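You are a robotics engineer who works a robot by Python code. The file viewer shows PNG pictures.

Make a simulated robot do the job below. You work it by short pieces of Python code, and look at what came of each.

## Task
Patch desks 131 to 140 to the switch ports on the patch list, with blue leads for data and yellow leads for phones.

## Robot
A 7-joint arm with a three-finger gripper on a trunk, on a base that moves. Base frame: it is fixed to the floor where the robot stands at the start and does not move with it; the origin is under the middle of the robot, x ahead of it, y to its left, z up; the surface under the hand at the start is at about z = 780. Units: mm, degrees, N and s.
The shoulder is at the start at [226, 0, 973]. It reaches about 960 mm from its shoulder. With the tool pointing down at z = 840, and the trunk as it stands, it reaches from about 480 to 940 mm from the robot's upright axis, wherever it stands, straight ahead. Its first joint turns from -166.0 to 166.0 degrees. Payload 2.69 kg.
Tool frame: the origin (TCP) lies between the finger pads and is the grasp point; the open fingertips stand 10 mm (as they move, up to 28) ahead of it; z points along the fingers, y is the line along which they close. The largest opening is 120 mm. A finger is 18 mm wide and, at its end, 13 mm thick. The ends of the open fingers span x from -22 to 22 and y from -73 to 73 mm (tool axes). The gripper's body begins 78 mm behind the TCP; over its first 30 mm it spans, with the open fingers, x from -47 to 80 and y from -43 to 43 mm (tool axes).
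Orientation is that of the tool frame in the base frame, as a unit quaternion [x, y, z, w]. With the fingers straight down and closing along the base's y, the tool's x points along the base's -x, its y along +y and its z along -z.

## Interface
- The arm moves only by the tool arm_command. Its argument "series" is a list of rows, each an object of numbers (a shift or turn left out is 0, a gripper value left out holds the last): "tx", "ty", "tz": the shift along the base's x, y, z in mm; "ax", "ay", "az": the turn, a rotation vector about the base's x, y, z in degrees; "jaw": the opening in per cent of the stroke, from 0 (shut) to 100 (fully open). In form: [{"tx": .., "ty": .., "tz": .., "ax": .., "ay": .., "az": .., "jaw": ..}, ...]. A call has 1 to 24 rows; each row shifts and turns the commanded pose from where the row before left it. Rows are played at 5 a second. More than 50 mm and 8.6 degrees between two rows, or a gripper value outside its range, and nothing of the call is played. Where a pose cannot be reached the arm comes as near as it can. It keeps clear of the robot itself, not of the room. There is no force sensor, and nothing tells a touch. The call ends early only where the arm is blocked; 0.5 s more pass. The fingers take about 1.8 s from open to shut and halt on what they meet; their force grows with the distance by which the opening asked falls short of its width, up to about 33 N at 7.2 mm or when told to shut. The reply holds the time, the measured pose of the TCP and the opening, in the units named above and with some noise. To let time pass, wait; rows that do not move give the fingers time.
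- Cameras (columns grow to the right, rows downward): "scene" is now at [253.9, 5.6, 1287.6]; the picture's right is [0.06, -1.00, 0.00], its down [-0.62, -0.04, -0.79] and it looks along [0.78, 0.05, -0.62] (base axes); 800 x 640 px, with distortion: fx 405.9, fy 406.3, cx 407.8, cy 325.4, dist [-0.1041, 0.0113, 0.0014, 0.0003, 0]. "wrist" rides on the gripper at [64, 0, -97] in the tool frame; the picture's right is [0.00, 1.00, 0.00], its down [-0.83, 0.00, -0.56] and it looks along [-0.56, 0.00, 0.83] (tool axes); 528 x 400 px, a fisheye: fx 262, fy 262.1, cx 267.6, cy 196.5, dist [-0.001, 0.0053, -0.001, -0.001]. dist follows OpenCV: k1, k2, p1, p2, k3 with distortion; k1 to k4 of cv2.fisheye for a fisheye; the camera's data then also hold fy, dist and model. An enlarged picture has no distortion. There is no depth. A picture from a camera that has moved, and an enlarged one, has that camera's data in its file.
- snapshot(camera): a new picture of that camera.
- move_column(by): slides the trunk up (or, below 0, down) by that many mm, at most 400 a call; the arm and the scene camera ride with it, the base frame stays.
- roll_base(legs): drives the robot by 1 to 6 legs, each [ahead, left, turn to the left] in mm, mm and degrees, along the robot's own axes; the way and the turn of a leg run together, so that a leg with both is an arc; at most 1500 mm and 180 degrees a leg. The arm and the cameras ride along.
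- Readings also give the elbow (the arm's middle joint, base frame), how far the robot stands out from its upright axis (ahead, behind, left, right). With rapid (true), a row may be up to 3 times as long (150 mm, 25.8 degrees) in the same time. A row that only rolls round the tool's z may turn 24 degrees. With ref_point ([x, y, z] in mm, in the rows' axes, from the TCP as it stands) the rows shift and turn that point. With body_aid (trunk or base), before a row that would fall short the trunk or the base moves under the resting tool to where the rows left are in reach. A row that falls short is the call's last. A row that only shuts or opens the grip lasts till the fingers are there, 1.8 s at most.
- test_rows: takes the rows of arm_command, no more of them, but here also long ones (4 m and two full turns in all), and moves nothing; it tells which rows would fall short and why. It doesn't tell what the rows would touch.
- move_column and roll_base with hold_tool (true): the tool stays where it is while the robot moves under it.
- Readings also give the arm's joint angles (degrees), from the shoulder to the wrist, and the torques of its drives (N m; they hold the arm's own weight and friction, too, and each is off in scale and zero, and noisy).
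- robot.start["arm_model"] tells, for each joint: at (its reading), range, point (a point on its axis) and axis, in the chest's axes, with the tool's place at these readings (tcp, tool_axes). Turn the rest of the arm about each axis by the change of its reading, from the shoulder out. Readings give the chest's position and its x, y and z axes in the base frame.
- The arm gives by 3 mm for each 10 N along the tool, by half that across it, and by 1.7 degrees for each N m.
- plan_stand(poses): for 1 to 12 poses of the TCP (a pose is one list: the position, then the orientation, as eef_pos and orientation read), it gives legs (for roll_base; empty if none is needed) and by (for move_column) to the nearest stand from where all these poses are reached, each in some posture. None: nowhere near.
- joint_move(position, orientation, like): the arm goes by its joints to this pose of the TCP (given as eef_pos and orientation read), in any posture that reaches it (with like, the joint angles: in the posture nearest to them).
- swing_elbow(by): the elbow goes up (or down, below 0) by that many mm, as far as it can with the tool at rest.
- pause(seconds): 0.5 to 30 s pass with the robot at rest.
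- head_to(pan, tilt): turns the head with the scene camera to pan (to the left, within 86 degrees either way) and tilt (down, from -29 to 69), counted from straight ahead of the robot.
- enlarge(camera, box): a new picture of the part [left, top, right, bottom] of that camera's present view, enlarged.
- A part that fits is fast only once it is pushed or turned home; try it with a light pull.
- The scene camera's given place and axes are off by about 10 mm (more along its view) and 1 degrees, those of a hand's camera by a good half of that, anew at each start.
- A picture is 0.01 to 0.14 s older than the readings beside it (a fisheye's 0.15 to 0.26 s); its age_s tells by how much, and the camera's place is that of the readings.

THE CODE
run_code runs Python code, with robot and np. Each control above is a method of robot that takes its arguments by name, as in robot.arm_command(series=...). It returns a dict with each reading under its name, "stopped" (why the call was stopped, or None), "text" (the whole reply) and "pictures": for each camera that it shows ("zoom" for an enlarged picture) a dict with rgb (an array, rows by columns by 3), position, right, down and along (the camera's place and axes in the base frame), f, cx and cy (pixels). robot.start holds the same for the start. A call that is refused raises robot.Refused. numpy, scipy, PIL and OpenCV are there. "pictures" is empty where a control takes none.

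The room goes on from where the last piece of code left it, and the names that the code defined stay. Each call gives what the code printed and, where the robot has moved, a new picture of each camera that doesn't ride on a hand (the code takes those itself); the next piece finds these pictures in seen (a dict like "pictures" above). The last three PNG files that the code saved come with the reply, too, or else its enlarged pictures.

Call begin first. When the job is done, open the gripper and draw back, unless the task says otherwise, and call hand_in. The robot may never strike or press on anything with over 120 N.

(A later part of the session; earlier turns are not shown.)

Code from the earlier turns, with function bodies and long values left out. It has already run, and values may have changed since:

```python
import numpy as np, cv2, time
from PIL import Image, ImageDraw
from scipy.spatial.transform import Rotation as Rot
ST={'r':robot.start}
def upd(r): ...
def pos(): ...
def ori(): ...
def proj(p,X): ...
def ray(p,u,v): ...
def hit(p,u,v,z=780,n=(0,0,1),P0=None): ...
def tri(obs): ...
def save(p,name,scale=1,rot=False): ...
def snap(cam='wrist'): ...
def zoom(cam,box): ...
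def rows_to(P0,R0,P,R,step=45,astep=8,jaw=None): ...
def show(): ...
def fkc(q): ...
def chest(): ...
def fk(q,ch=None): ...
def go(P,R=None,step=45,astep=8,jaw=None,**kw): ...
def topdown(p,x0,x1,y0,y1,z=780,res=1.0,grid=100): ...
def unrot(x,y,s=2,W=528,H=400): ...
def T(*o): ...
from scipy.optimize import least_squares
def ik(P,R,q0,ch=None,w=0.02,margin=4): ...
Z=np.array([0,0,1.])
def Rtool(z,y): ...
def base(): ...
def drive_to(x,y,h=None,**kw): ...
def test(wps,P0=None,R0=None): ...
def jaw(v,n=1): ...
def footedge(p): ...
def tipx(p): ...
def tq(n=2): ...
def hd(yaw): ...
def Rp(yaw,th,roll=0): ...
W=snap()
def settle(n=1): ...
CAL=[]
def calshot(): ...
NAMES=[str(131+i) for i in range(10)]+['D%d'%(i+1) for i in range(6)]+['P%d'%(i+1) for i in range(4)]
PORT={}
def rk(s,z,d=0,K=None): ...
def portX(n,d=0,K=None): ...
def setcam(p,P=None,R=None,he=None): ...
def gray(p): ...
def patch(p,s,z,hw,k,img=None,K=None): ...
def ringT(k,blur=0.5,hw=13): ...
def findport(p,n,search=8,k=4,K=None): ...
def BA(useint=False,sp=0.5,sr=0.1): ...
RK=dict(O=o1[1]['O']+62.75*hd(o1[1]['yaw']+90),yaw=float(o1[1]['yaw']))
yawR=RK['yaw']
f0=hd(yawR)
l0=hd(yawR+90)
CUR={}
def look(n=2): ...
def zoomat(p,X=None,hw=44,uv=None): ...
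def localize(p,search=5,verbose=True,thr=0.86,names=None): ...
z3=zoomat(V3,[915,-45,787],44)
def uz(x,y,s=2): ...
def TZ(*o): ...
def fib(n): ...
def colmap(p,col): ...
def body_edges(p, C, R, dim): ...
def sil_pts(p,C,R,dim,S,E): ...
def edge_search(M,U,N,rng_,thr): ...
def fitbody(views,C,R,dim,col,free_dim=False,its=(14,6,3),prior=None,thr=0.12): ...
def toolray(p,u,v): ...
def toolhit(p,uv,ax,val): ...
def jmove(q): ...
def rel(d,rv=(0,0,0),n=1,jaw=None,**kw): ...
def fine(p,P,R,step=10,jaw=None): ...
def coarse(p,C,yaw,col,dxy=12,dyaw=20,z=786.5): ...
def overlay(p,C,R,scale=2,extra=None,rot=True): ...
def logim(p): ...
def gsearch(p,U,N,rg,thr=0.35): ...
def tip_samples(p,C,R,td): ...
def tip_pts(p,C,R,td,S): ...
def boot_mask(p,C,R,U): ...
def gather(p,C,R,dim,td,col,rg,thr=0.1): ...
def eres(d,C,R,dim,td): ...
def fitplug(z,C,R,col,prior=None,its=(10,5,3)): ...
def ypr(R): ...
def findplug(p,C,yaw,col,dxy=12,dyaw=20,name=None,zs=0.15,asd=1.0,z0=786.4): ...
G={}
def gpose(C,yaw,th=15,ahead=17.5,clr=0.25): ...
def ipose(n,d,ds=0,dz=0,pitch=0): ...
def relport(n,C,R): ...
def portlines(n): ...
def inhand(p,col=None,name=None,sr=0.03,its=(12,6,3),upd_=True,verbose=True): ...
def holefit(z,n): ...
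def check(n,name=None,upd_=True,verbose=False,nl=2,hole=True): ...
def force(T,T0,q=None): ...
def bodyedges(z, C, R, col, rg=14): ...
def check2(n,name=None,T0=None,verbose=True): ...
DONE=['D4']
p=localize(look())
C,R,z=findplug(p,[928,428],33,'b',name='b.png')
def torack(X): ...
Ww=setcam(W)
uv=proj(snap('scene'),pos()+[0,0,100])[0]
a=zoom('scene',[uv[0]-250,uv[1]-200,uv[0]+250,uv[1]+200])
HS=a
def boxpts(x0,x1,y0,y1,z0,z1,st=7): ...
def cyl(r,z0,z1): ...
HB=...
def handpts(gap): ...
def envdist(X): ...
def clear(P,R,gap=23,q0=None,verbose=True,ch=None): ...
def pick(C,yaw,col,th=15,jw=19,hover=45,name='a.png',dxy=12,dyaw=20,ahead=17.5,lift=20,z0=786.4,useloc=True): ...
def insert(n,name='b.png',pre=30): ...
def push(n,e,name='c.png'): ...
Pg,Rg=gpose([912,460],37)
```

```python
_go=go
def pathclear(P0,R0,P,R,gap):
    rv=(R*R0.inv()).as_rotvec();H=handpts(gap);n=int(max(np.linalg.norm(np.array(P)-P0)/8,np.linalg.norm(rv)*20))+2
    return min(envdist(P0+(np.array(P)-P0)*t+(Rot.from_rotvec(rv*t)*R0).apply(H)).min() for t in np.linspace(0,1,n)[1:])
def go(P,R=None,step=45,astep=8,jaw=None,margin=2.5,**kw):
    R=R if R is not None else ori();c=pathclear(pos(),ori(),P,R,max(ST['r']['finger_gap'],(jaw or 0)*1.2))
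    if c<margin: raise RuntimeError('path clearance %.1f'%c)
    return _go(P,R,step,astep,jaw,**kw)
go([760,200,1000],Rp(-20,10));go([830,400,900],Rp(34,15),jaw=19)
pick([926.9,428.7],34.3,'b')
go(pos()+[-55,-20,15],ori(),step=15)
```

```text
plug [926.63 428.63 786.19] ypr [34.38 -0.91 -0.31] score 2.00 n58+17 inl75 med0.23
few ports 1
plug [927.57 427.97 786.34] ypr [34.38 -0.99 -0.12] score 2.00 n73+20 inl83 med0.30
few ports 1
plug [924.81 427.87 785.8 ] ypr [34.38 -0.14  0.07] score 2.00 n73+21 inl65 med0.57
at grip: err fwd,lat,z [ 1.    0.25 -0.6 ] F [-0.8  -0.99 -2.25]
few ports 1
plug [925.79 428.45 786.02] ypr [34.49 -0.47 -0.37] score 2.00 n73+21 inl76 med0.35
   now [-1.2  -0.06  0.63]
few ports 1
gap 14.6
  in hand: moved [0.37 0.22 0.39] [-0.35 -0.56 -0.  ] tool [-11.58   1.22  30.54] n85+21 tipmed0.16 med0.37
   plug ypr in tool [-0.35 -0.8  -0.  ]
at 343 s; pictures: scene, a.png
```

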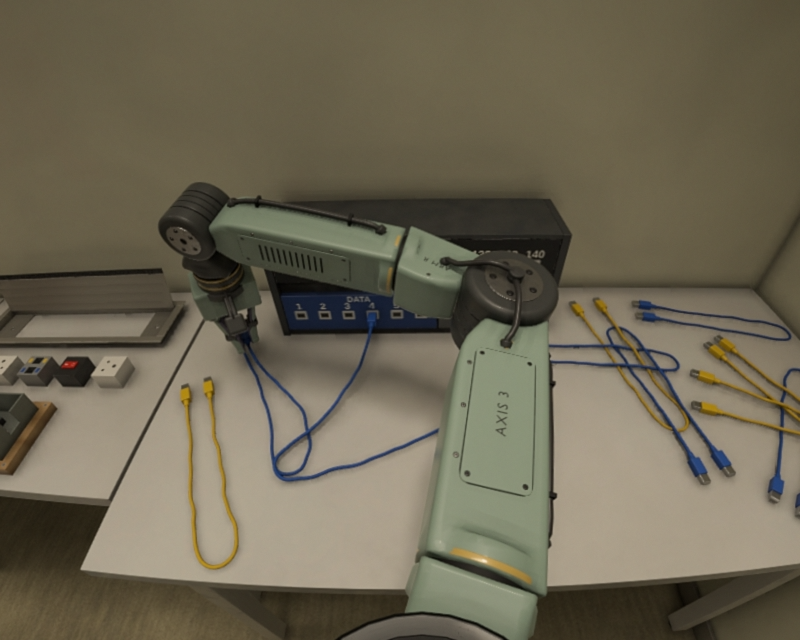

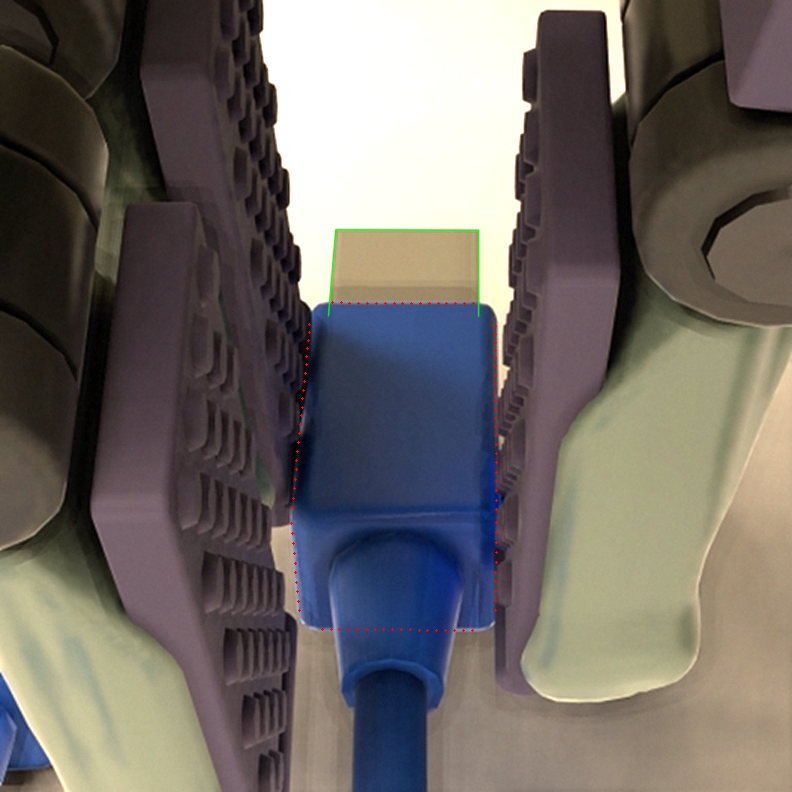

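```python
go(*ipose('D1',45),step=20)
insert('D1')
```

```text
in hand: moved [ 0.04 -0.05  0.03] [ 0.27 -0.    0.  ] tool [-11.62   1.18  30.51] n85+17 tipmed0.21 med0.70
D1 d,s,z [29.41 -0.15  0.52] ypr [ 0.59 -0.33 -0.4 ] tool [-11.62   1.18  30.51] np 6 hole [nan nan nan] T [ 1.46 26.03  8.1  -1.21 -0.54  0.06]
D1 d,s,z [4.44 0.41 0.23] ypr [ 0.02 -0.43  0.01] tool [-11.58   1.18  30.54] np 5 hole [-0.77 -0.58 -0.09] T [ 1.56 27.3   8.4  -0.9  -0.57  0.15]
D1 d,s,z [ 2.78 -0.69  0.13] ypr [-0.66  0.07  0.08] tool [-11.58   1.18  30.54] np 5 hole [ 0.43 -0.55  0.24] T [ 1.49 27.42  8.28 -1.06 -0.56  0.11]
D1 d,s,z [ 1.04 -0.8  -0.92] ypr [-0.61  0.1   0.07] tool [-11.58   1.18  30.54] np 4 hole [ 0.33 -0.45  0.24] T [ 1.53 27.48  8.42 -0.9  -0.54  0.12]
D1 d,s,z [ 2.11  0.14 -0.05] ypr [-0.75  0.03  0.04] tool [-11.58   1.19  30.55] np 4 hole [ 0.34 -0.47  0.13] T [ 1.33 27.16  8.26 -0.8  -0.54  0.12]
D1 d,s,z [ 0.63  0.43 -0.07] ypr [-0.74  0.04  0.02] slip [-0.05  0.21] np 4 F [0.15 0.02 0.15]
D1 d,s,z [-2.09  0.34 -0.11] ypr [-0.73  0.05  0.01] slip [-0.02  0.2 ] np 4 F [0.06 0.08 0.17]
D1 d,s,z [-3.39  0.69  0.  ] ypr [-0.77  0.18 -0.02] slip [-0.05  0.2 ] np 4 F [2.6  0.99 0.28]
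D1 d,s,z [-6.09  0.77 -0.04] ypr [-0.83  0.06 -0.02] slip [-0.06  0.16] np 4 F [ 3.08  1.47 -1.41]
D1 d,s,z [-8.22  0.76 -0.05] ypr [-0.89  0.28 -0.09] slip [-0.07  0.13] np 4 F [ 7.21  2.73 -1.66]
D1 d,s,z [-9.25  0.89 -0.02] ypr [-0.86  0.65 -0.15] slip [-0.1   0.11] np 4 F [10.69  3.66  0.28]
D1 d,s,z [-13.5    0.77  -0.01] ypr [-0.77  0.62 -0.04] slip [-0.06  0.11] np 4 F [9.15 2.43 1.  ]
D1 d,s,z [-13.76   0.69  -0.04] ypr [-0.73  0.82 -0.08] slip [-0.04  0.11] np 4 F [12.95  3.19  0.94]
D1 d,s,z [-13.6    0.77   0.04] ypr [-0.78 -0.08  0.06] slip [-0.04  0.11] np 4 F [-2.87  0.34  0.71]
SEATED D1 depth 13.76 pull 2.9 N
at 371 s; pictures: scene, b.png, c.png
```

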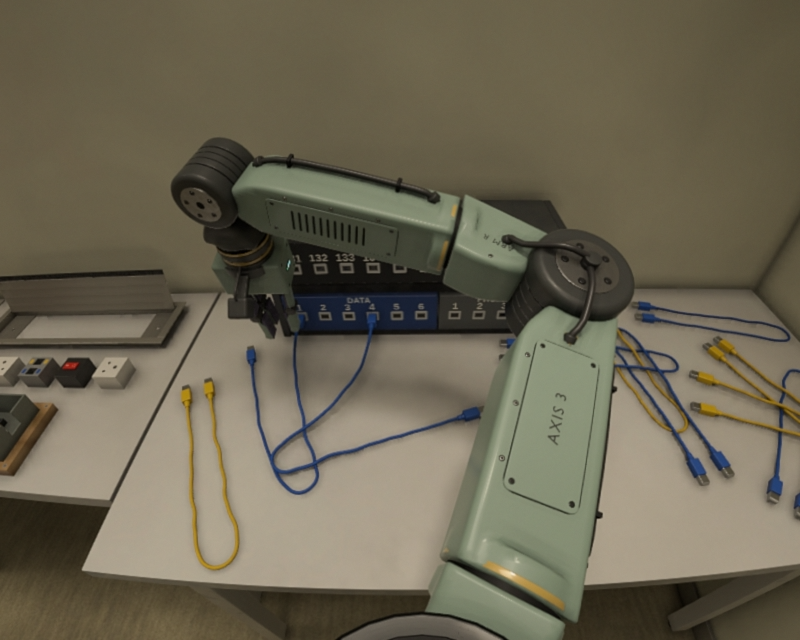

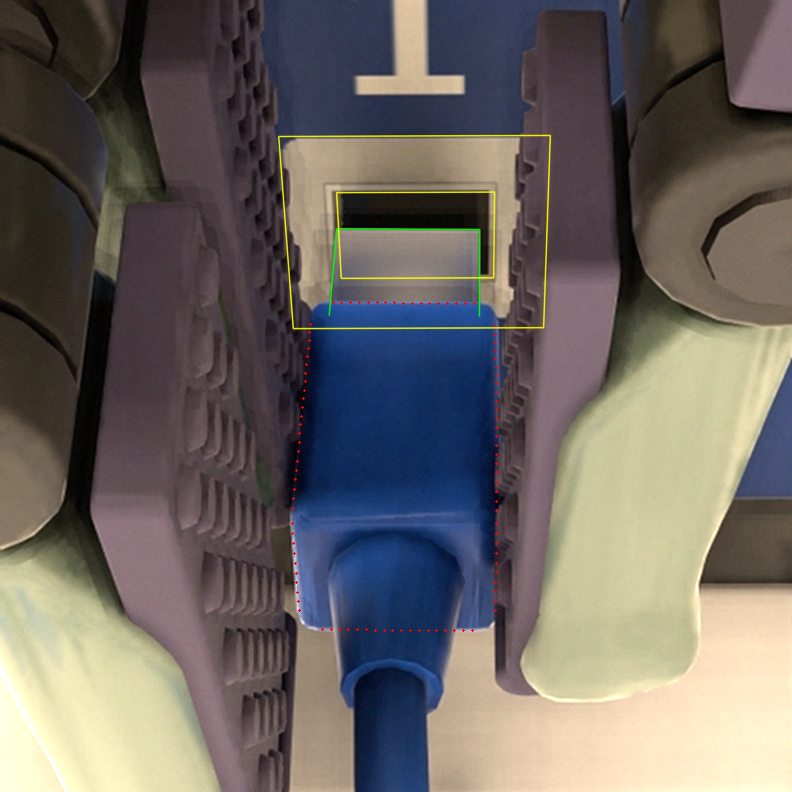

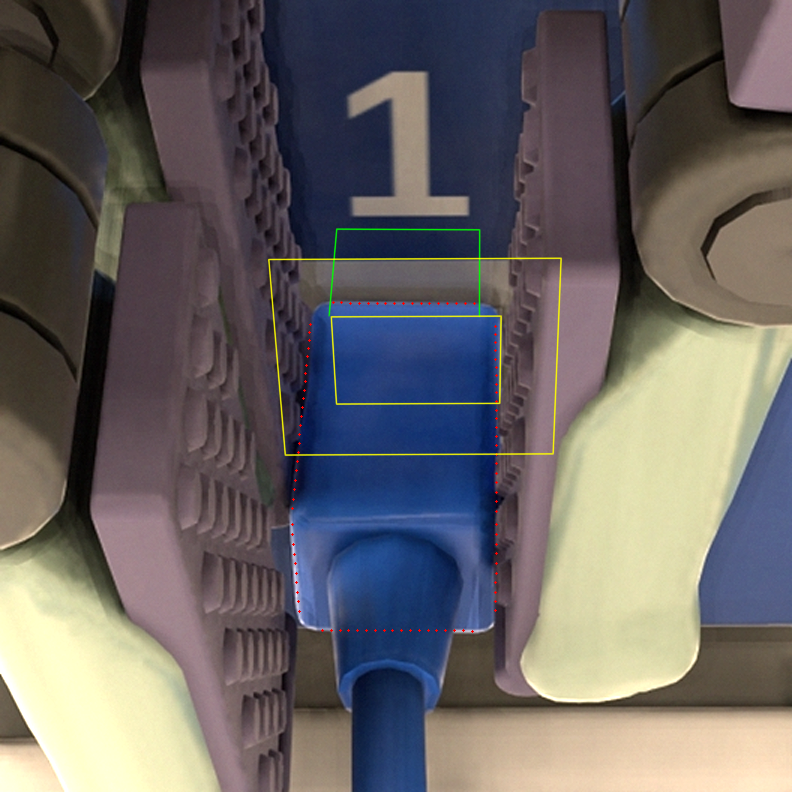

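```python
LAB={}
for n in NAMES:
    s,z=PORT[n];LAB['L'+n]=(s,z+21.5,(17,9.5) if n[0]=='1' else (9,9.5))
KK=4
def rpatch(p,s,z,hw,hh):
    a=(np.arange(int(2*hw*KK)+1)-hw*KK)/KK;b=(np.arange(int(2*hh*KK)+1)-hh*KK)/KK;S,Zz=np.meshgrid(s-a,z-b)
    uv=proj(p,RK['O']+S.reshape(-1,1)*hd(RK['yaw']+90)+Zz.reshape(-1,1)*Z).astype(np.float32)
    return cv2.remap(gray(p),uv[:,0].reshape(S.shape),uv[:,1].reshape(S.shape),cv2.INTER_CUBIC,borderValue=0)
CV=[localize(setcam(p),verbose=False) for p in CAL];TPL={}
def nz(a): a=a-a.mean();return a/max(a.std(),1e-3)
for k,(s,z,(hw,hh)) in LAB.items():
    Ps=[nz(rpatch(p,s,z,hw,hh)) for p in CV];med=nz(np.median(Ps,0));good=[q for q in Ps if (q*med).mean()>0.9];TPL[k]=nz(np.mean(good,0)).astype(np.float32);print(k,len(good),end='; ')
def findlabel(p,k,search=5):
    s,z,(hw,hh)=LAB[k];X=rk(s,z);uv=proj(p,X)[0]
    if not(8<uv[0]<520 and 8<uv[1]<392) or (X-p['position'])@p['along']<10: return None
    C=cv2.matchTemplate(rpatch(p,s,z,hw+search,hh+search),TPL[k],cv2.TM_CCOEFF_NORMED);j,i=np.unravel_index(C.argmax(),C.shape)
    if not(0<j<C.shape[0]-1 and 0<i<C.shape[1]-1): return None
    di=0.5*(C[j,i-1]-C[j,i+1])/(C[j,i-1]-2*C[j,i]+C[j,i+1]);dj=0.5*(C[j-1,i]-C[j+1,i])/(C[j-1,i]-2*C[j,i]+C[j+1,i])
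    return proj(p,rk(s-((i+di)/KK-search),z-((j+dj)/KK-search)))[0],C[j,i]
def localize(p,search=5,verbose=True,thr=0.86,names=None):
    X=[];U=[]
    for n in NAMES:
        r=findport(p,n,search) if n not in DONE else None
        if r and r[1]>thr: X.append(portX(n));U.append(r[0])
        r=findlabel(p,'L'+n,search)
        if r and r[1]>0.9: X.append(rk(*LAB['L'+n][:2]));U.append(r[0])
    if len(X)<2: return p
    X=np.array(X);U=np.array(U)
    def mk(x): return setcam(p,p['tcp']+x[:3],Rot.from_rotvec(x[3:],degrees=True)*p['R'])
    s=least_squares(lambda x:np.concatenate([((proj(mk(x),X)-U)/0.1).ravel(),x[:3]/1.2,x[3:]/0.12]),np.zeros(6),loss='soft_l1',f_scale=2)
    q=mk(s.x);q['tcp']=p['tcp']+s.x[:3];q['R']=Rot.from_rotvec(s.x[3:],degrees=True)*p['R'];q['dx']=s.x;q['nports']=len(X)
    if verbose: print('loc',len(X),'marks',s.x,'rms %.2f'%(proj(q,X)-U).std())
    return q
p=localize(look())
go([780,100,1000],Rp(yawR,25));p=localize(look())
def chest_at(x,y,h,z=None):
    b=base();c,C=chest();R0=Rot.from_euler('z',b[2],degrees=True);R1=Rot.from_euler('z',h,degrees=True)
    cc=R1.apply(R0.inv().apply(c-[b[0],b[1],0]))+[x,y,0]
    if z is not None: cc[2]=z
    return cc,R1.as_matrix()
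def chain(wps,ch=None,q=None):
    q=np.array(ST['r']['joint angles']) if q is None else q
    for P,R in wps: c,e,q=clear(np.array(P,float),R,q0=q,ch=ch)
    return q
ch=chest_at(250,-150,7,1030)
chain([([900,-150,1000],Rp(40,15)),gpose([1045,-318],85),([1020,-380,1050],Rp(80,20)),([990,-380,1250],Rp(70,45)),([950,-330,1430],Rp(55,65)),([720,-100,1430],Rp(55,65)),([760,-40,1250],Rp(55,45)),([800,120,1050],Rp(50,20)),ipose('D2',40)],ch)
```

```text
numpy/_core/fromnumeric.py:3860: RuntimeWarning: Mean of empty slice.
  return _methods._mean(a, axis=axis, dtype=dtype,
numpy/_core/_methods.py:144: RuntimeWarning: invalid value encountered in scalar divide
  ret = ret.dtype.type(ret / rcount)
L131 0; L132 0; L133 2; L134 11; L135 10; L136 10; L137 11; L138 12; L139 12; L140 6; LD1 4; LD2 0; LD3 10; LD4 10; LD5 13; LD6 15; LP1 15; LP2 14; LP3 13; LP4 11; Traceback (most recent call last):
  File "code58", line 35, in <module>
    p=localize(look())
  File "code58", line 26, in localize
    r=findlabel(p,'L'+n,search)
  File "code58", line 17, in findlabel
    C=cv2.matchTemplate(rpatch(p,s,z,hw+search,hh+search),TPL[k],cv2.TM_CCOEFF_NORMED);j,i=np.unravel_index(C.argmax(),C.shape)
cv2.error: OpenCV(4.12.0) :-1: error: (-5:Bad argument) in function 'matchTemplate'
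> Overload resolution failed:
>  - templ is not a numpy array, neither a scalar
>  - Expected Ptr<cv::UMat> for argument 'templ'
at 372 s; pictures: scene
```

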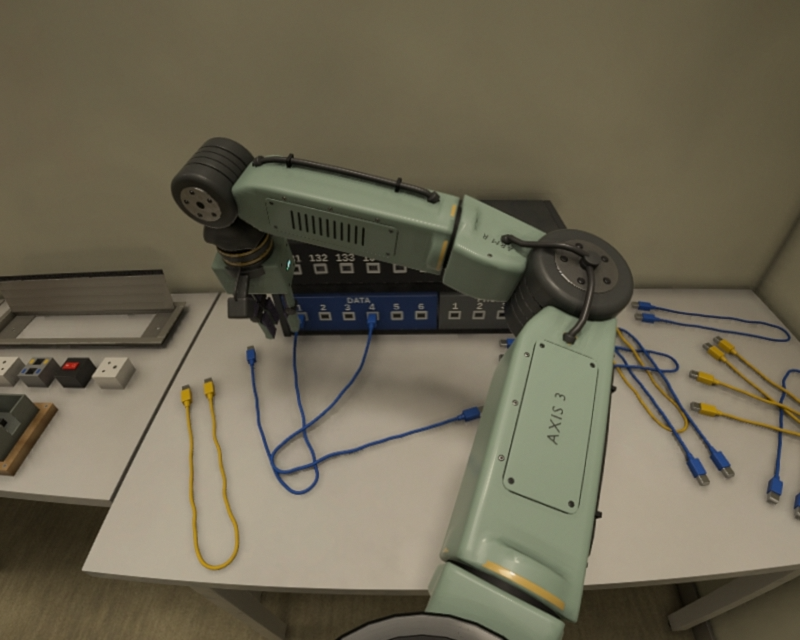

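```python
_fl=findlabel
def findlabel(p,k,search=5): return _fl(p,k,search) if k in TPL else None
for k in('L131','L132','L133','LD1','LD2'): TPL.pop(k)
go(rk(160,915,110),Rp(yawR,35),jaw=100);pa=localize(look(3))
for k in('L131','L132','L133','LD1','LD2'):
    s,z,(hw,hh)=LAB[k];TPL[k]=nz(rpatch(pa,s,z,hw,hh)).astype(np.float32)
im=np.zeros((170,1400),np.uint8)
for i,n in enumerate(NAMES):
    t=np.clip(TPL['L'+n]*60+90,0,255);im[85*(i//10):85*(i//10)+t.shape[0],140*(i%10):140*(i%10)+t.shape[1]]=t
Image.fromarray(im).save('a.png')
go([780,100,1000],Rp(yawR,25),jaw=19);p=localize(look())
def chest_at(x,y,h,z=None):
    b=base();c,C=chest();R0=Rot.from_euler('z',b[2],degrees=True);R1=Rot.from_euler('z',h,degrees=True)
    cc=R1.apply(R0.inv().apply(c-[b[0],b[1],0]))+[x,y,0]
    if z is not None: cc[2]=z
    return cc,R1.as_matrix()
def chain(wps,ch=None,q=None):
    q=np.array(ST['r']['joint angles']) if q is None else q
    for P,R in wps: c,e,q=clear(np.array(P,float),R,q0=q,ch=ch)
    return q
ch=chest_at(250,-150,7,1030)
chain([([900,-150,1050],Rp(40,15)),gpose([1045,-318],85),([1020,-380,1050],Rp(80,20)),([990,-380,1250],Rp(70,45)),([950,-330,1430],Rp(55,65)),([760,-100,1430],Rp(55,65)),([780,-40,1250],Rp(55,45)),([800,120,1050],Rp(50,20)),ipose('D2',40)],ch)
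```

```text
loc 24 marks [-0.45  1.24  0.56  0.02  0.04 -0.04] rms 0.05
loc 25 marks [ 0.54  0.56  0.48 -0.04 -0.04 -0.11] rms 0.07
clear hand(rack,back,right) [ 82. 190. 401.] arm [277. 219. 155.] ik err 0.0 [  69.   94.  -53.  113.  106. -108.   16.]
clear hand(rack,back,right) [199.  59. 160.] arm [243.  60. 158.] ik err 0.0 [ 66.  79. -73.  71.  89. -98. -74.]
clear hand(rack,back,right) [243.  91. 112.] arm [358. 101. 100.] ik err 0.0 [  65.  100.  -62.   54.  103. -114.  -74.]
clear hand(rack,back,right) [349. 127.  74.] arm [395. 190.  38.] ik err 9.4 [  65.  123.  -90.   26.  156. -114.  -73.]
clear hand(rack,back,right) [462. 157. 122.] arm [405. 284.  77.] ik err 0.9 [  58.  123.  -15.   23.  102. -114.  -39.]
clear hand(rack,back,right) [467. 317. 374.] arm [400. 418. 190.] ik err 0.0 [ 63. 110.  -8.  93. 118. -98.  19.]
clear hand(rack,back,right) [292. 292. 455.] arm [369. 385. 177.] ik err 0.0 [ 63. 102. -23. 116. 120. -98.  26.]
clear hand(rack,back,right) [128. 258. 663.] arm [250. 292. 282.] ik err 0.0 [ 41. 108. -58. 123. 109. -91.  47.]
clear hand(rack,back,right) [ 56. 195. 851.] arm [102. 209. 461.] ik err 0.0 [  8.  98. -89. 103.  85. -91.  94.]
at 377 s; pictures: scene, a.png
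```

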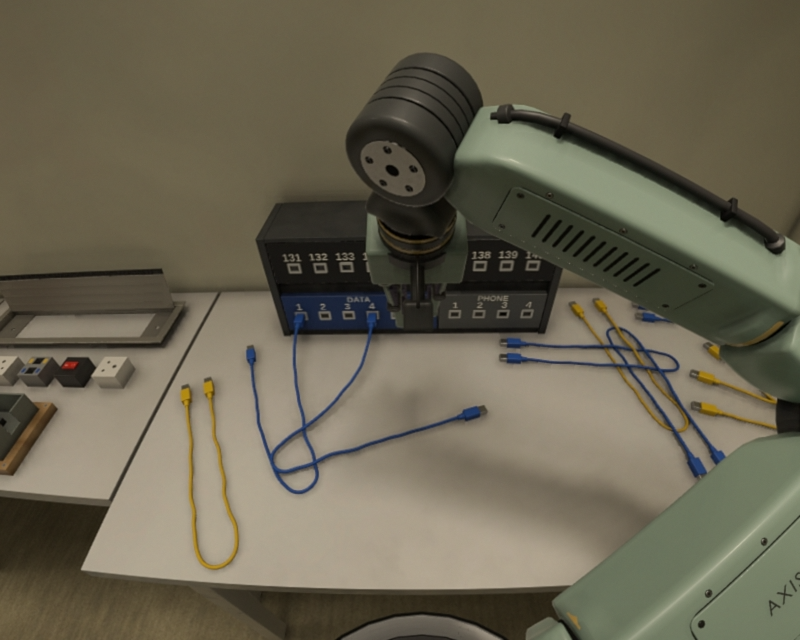

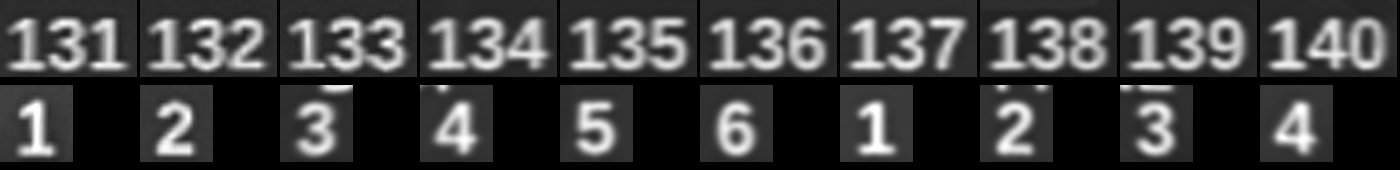

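```python
go([780,60,1060],Rp(yawR,25))
drive_to(250,-150,7);upd(robot.move_column(by=float(ST['r']['trunk travel left (down, up)'][1]-5)));show()
go([850,-100,1000],Rp(20,25));p=localize(look(3))
go([960,-330,960],Rp(70,15));go([1030,-350,880],Rp(85,15),jaw=19);p=localize(look());show()
C,R,z=findplug(p,[1044,-318],85,'b',name='a.png');save(p,'b.png',2,True)
```

```text
base [ 247.6 -149.5    7.2] []
t 381.2 pos [860.7, -117.3, 1115.0] q [-0.058, 0.975, 0.015, 0.215] gap 22.5 J [74.5, 107.7, -46.7, 121.7, 108.7, -100.4, 56.5] elbow [627.1, -422.1, 1162.7]
loc 15 marks [ 0.36  2.21  0.44  0.09  0.04 -0.04] rms 0.06
t 387.7 pos [1031.0, -351.8, 878.8] q [-0.67, 0.731, 0.087, 0.094] gap 22.5 J [69.1, 87.2, -74.8, 71.5, 96.9, -99.7, -74.1] elbow [674.0, -425.2, 1027.2]
plug [1041.4  -317.16  786.32] ypr [84.6  -0.05 -0.44] score 2.00 n57+21 inl66 med0.18
at 388 s; pictures: scene, a.png, b.png
```

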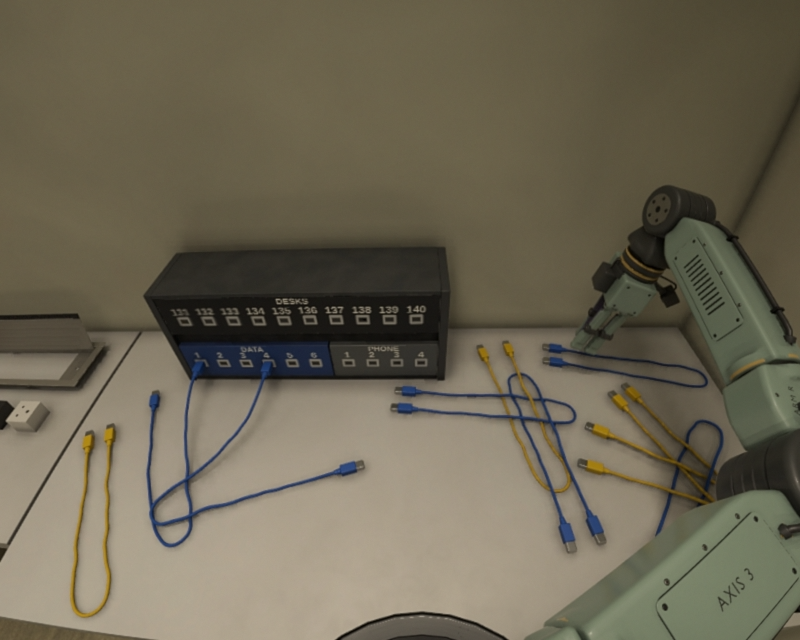

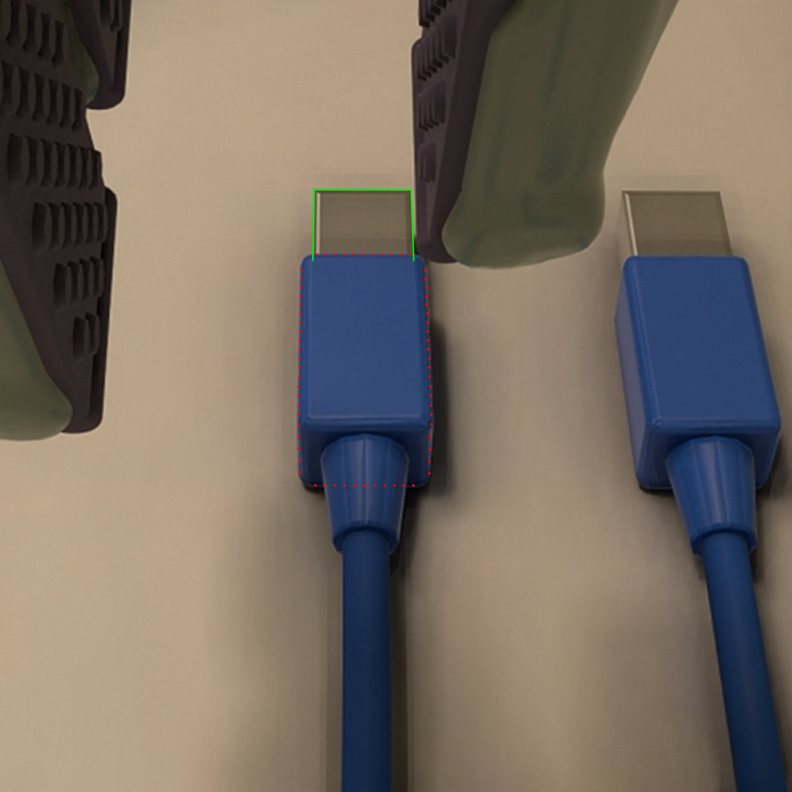

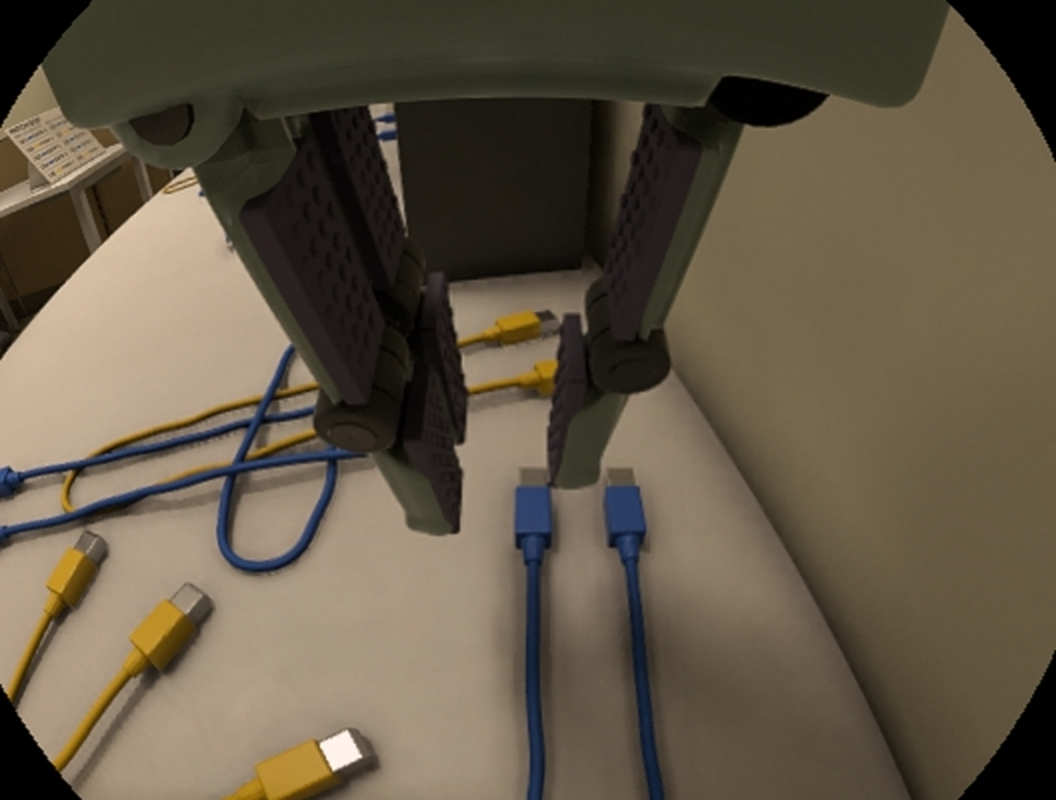

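```python
pick(C,84.6,'b')
LIFT=[([1020,-380,1040],Rp(75,25)),([990,-370,1250],Rp(55,55)),([970,-350,1460],Rp(45,78)),([800,-100,1460],Rp(50,78))]
chain(LIFT);test(LIFT)
```

```text
plug [1041.66 -317.51  786.44] ypr [84.57 -0.42 -0.99] score 2.00 n57+21 inl71 med0.18
plug [1041.27 -316.68  786.1 ] ypr [84.58 -0.16  0.3 ] score 2.00 n71+21 inl79 med0.33
plug [1042.85 -317.19  786.4 ] ypr [84.88  0.03  0.36] score 2.00 n72+21 inl78 med0.39
at grip: err fwd,lat,z [0.99 1.43 0.6 ] F [ 0.26 -0.41 -2.08]
plug [1042.21 -317.55  786.16] ypr [84.76  0.15  0.26] score 2.00 n73+20 inl79 med0.44
   now [-0.5   0.21  0.4 ]
gap 14.8
  in hand: moved [0.37 0.2  0.4 ] [-0.36 -0.27  0.01] tool [-11.13   1.2   29.96] n86+21 tipmed0.09 med0.44
   plug ypr in tool [-0.36 -0.2   0.01]
clear hand(rack,back,right) [239.  95. 108.] arm [373. 114.  85.] ik err 0.0 [  69.   99.  -65.   58.  110. -109.  -69.]
clear hand(rack,back,right) [335. 123.  87.] arm [431. 235.  47.] ik err 0.0 [  75.  104.  -47.   55.  127. -100.  -44.]
clear hand(rack,back,right) [497. 140. 111.] arm [446. 305.  71.] ik err 0.0 [ 73. 118. -37.  41. 132. -88. -33.]
clear hand(rack,back,right) [482. 277. 369.] arm [527. 429. 163.] ik err 0.0 [ 90. 114. -23.  97. 136. -64.   5.]
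every row is in reach
at 400 s; pictures: scene, a.png
```

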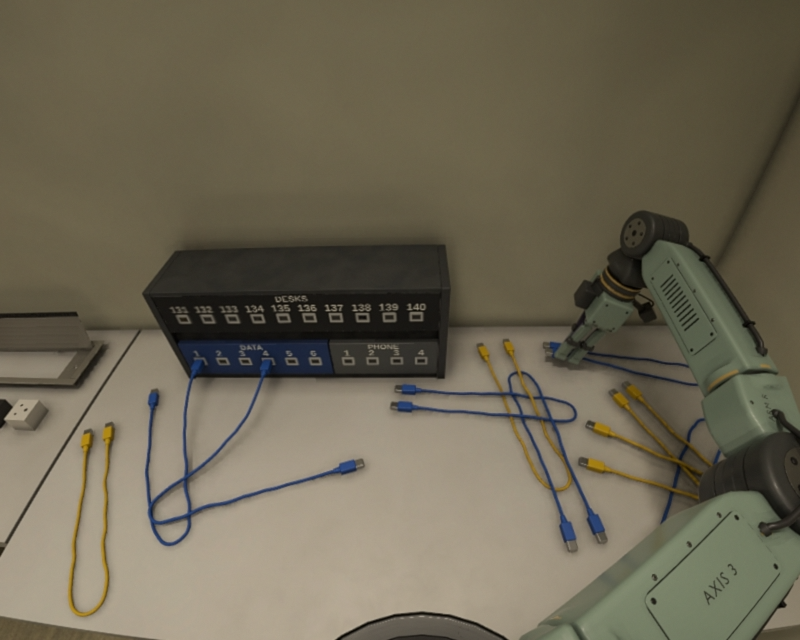

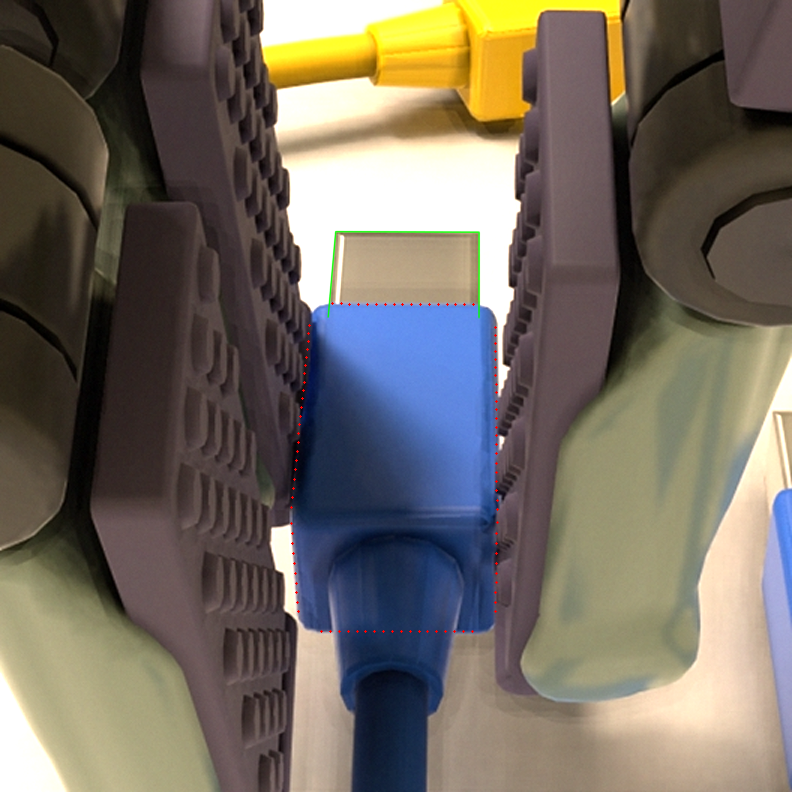

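```python
go([1035,-380,1040],Rp(75,25),step=25,astep=5);show()
go([1020,-380,1250],Rp(55,55),step=25,astep=5);show();save(snap('scene'),'a.png')
go([1000,-380,1400],Rp(45,75),step=15,astep=5);show();save(snap('scene'),'b.png')
go([990,-370,1460],Rp(45,78),step=12,astep=5);show();settle(2)
```

```text
t 401.8 pos [1036.4, -379.3, 1041.5] q [-0.597, 0.773, 0.131, 0.173] gap 14.8 J [65.5, 99.0, -65.2, 52.8, 108.3, -108.7, -71.0] elbow [687.1, -406.0, 1105.3]
t 404.2 pos [1018.7, -381.3, 1249.3] q [-0.408, 0.789, 0.213, 0.408] gap 14.8 J [69.3, 105.5, -46.3, 44.9, 121.7, -102.5, -47.6] elbow [656.4, -411.8, 1156.7]
t 407.1 pos [999.1, -379.0, 1399.8] q [-0.302, 0.733, 0.234, 0.563] gap 14.8 J [70.3, 111.7, -34.8, 40.7, 124.5, -90.8, -36.6] elbow [636.3, -405.8, 1192.1]
t 409.5 pos [990.7, -371.1, 1458.6] q [-0.301, 0.717, 0.24, 0.582] gap 14.8 J [62.9, 123.8, -33.6, 18.5, 122.8, -96.2, -42.2] elbow [651.6, -347.9, 1256.1]
at 411 s; pictures: scene, a.png, b.png
```

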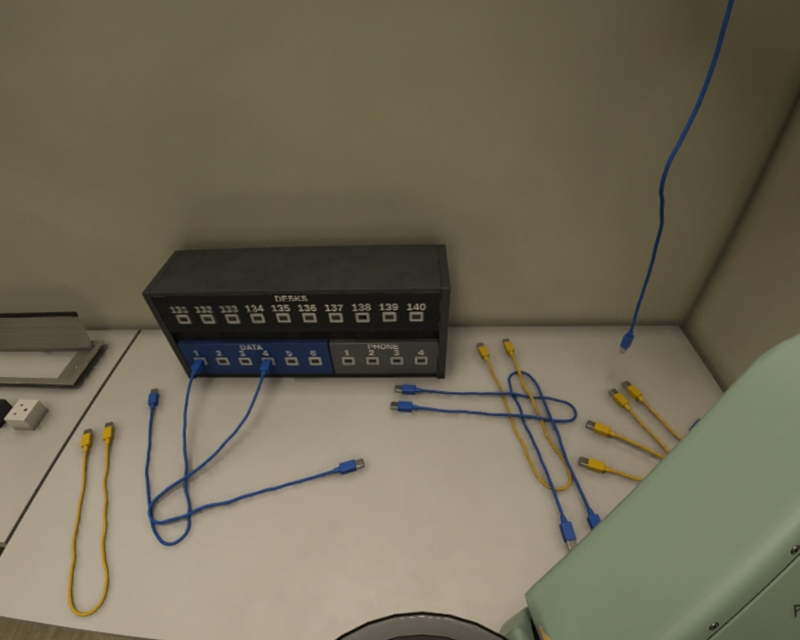

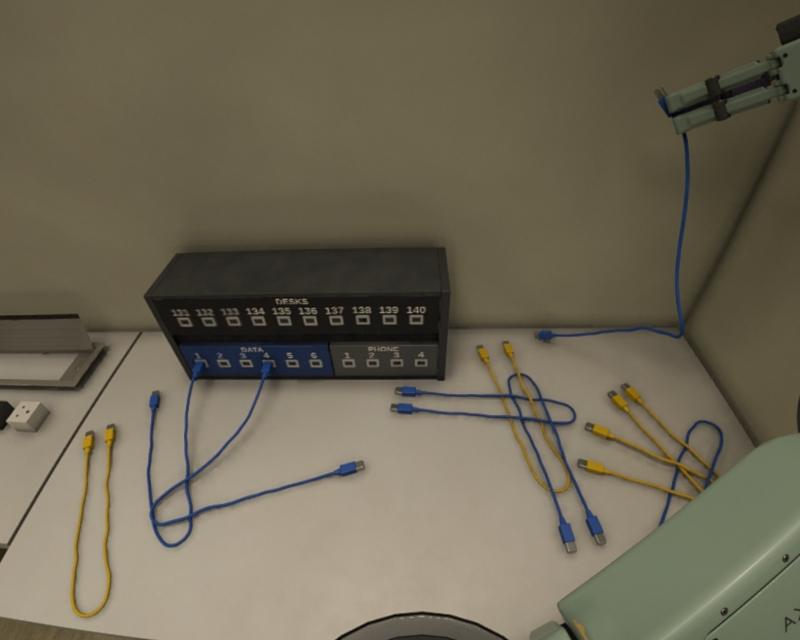

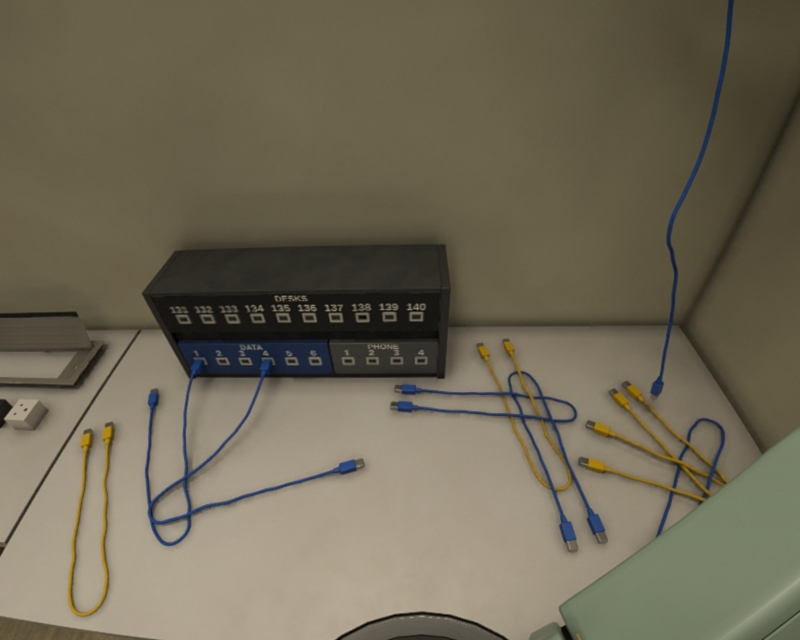

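```python
go([900,-250,1475],Rp(65,80),step=20,astep=4);show()
drive_to(130,0);show()
LAY=[([650,-50,1470],Rp(85,80)),([650,-40,1420],Rp(85,78)),([650,40,1350],Rp(85,70)),([665,170,1210],Rp(70,50)),([770,255,1060],Rp(30,25)),([840,268,930],Rp(10,15))]
chain(LAY);test(LAY)
go(*LAY[0],step=15,astep=4);upd(robot.pause(seconds=2));p=look();show();save(p,'a.png',1.5,True)
```

```text
t 414.5 pos [899.6, -250.7, 1475.9] q [-0.41, 0.648, 0.346, 0.541] gap 14.8 J [67.4, 112.2, -22.9, 53.1, 134.0, -93.9, -23.8] elbow [645.5, -397.2, 1195.9]
base [133.5   0.7   6.5] []
t 416.8 pos [782.6, -101.2, 1475.2] q [-0.409, 0.648, 0.346, 0.541] gap 14.8 J [67.3, 112.2, -22.9, 53.2, 133.9, -93.8, -23.7] elbow [525.4, -247.8, 1199.1]
clear hand(rack,back,right) [533. 427. 400.] arm [435. 452. 323.] ik err 0.0 [ 68. 106. -14.  69. 149. -96. -14.]
clear hand(rack,back,right) [497. 426. 410.] arm [425. 450. 319.] ik err 0.0 [ 69.  99. -15.  80. 148. -94. -13.]
clear hand(rack,back,right) [448. 416. 493.] arm [411. 438. 316.] ik err 0.0 [ 68.  95. -21.  98. 145. -88. -10.]
clear hand(rack,back,right) [321. 381. 651.] arm [433. 443. 323.] ik err 0.0 [ 71. 103. -35. 122. 130. -74.   8.]
clear hand(rack,back,right) [146. 273. 815.] arm [332. 338. 442.] ik err 0.0 [ 49. 123. -69. 116. 109. -77.  53.]
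clear hand(rack,back,right) [ 64. 203. 849.] arm [178. 236. 494.] ik err 0.0 [ 33. 116. -91. 105. 101. -77.  69.]
every row is in reach
t 423.8 pos [649.6, -50.3, 1471.2] q [-0.516, 0.564, 0.435, 0.475] gap 14.8 J [66.4, 106.4, -12.8, 68.7, 146.9, -97.1, -12.8] elbow [535.1, -258.9, 1165.1]
at 424 s; pictures: scene, a.png
```

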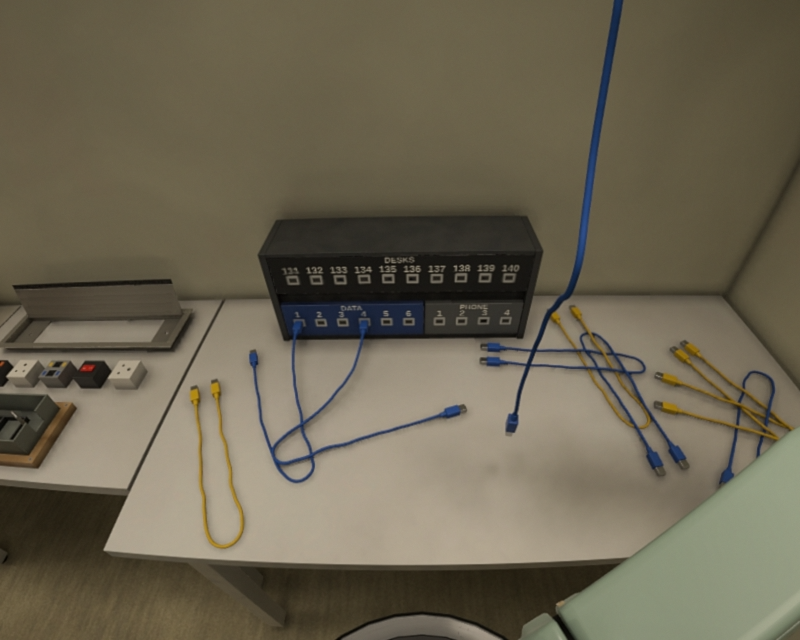

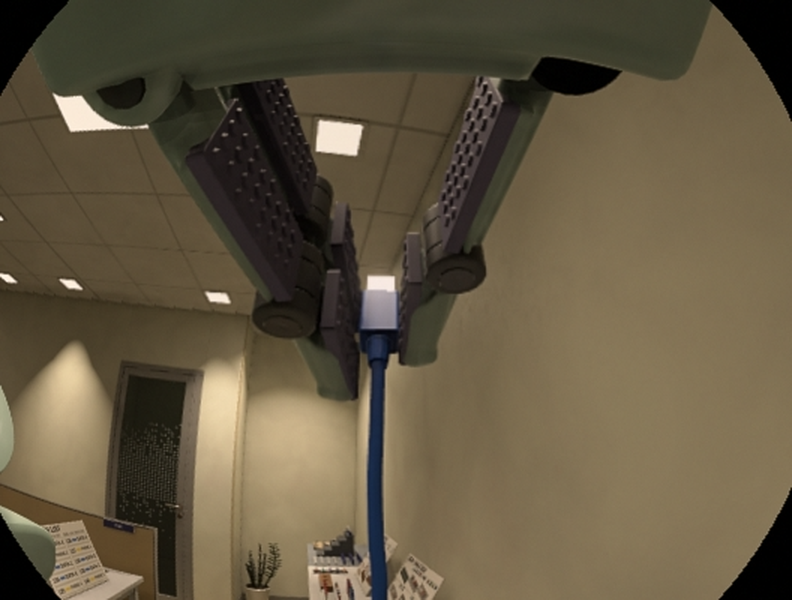

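```python
a=zoom('scene',[447,370,580,476]);save(a,'a.png')
S=seen['scene']
for z_ in(840,860,880,900): print(z_,hit(S,511,434,z_))
```

```text
840 [719.75 -78.7  840.  ]
860 [706.19 -74.31 860.  ]
880 [692.63 -69.93 880.  ]
900 [679.07 -65.55 900.  ]
at 425 s; pictures: a.png
```

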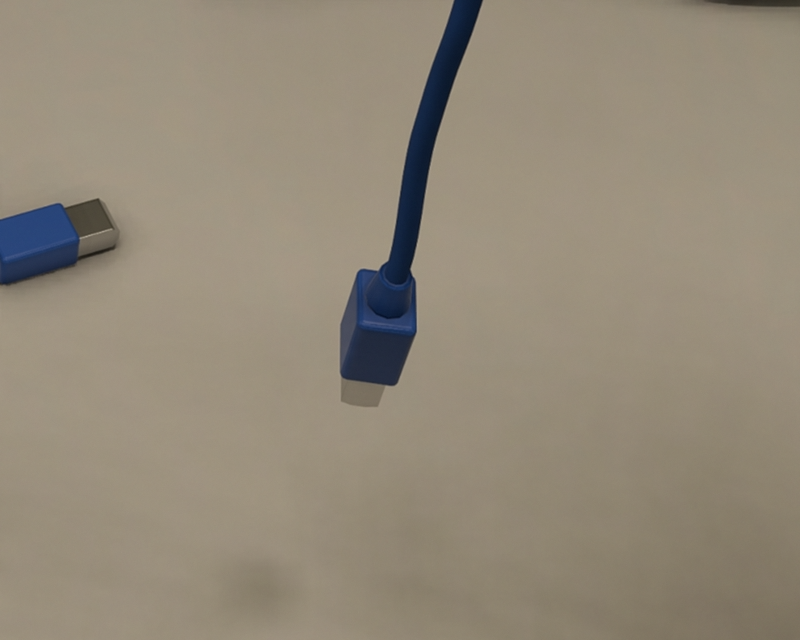

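```python
LAY=[([630,-40,1390],Rp(85,76)),([630,40,1320],Rp(85,68)),([655,170,1180],Rp(70,48)),([770,255,1040],Rp(30,25)),([835,268,925],Rp(10,15))]
test(LAY)
for i,w in enumerate(LAY):
    go(*w,step=18,astep=4)
    if i==1: save(snap('scene'),'a.png')
show();p=look();inhand(p,name='b.png')
```

```text
every row is in reach
t 436.6 pos [835.9, 268.1, 924.5] q [-0.088, 0.987, 0.01, 0.133] gap 14.8 J [32.4, 104.4, -82.7, 105.7, 91.3, -88.2, 71.0] elbow [685.7, -93.6, 1123.5]
  in hand: moved [ 0.01 -0.11  0.01] [0.19 0.08 0.  ] tool [-11.14   1.09  29.95] n83+21 tipmed0.09 med0.42
at 438 s; pictures: scene, a.png, b.png
```

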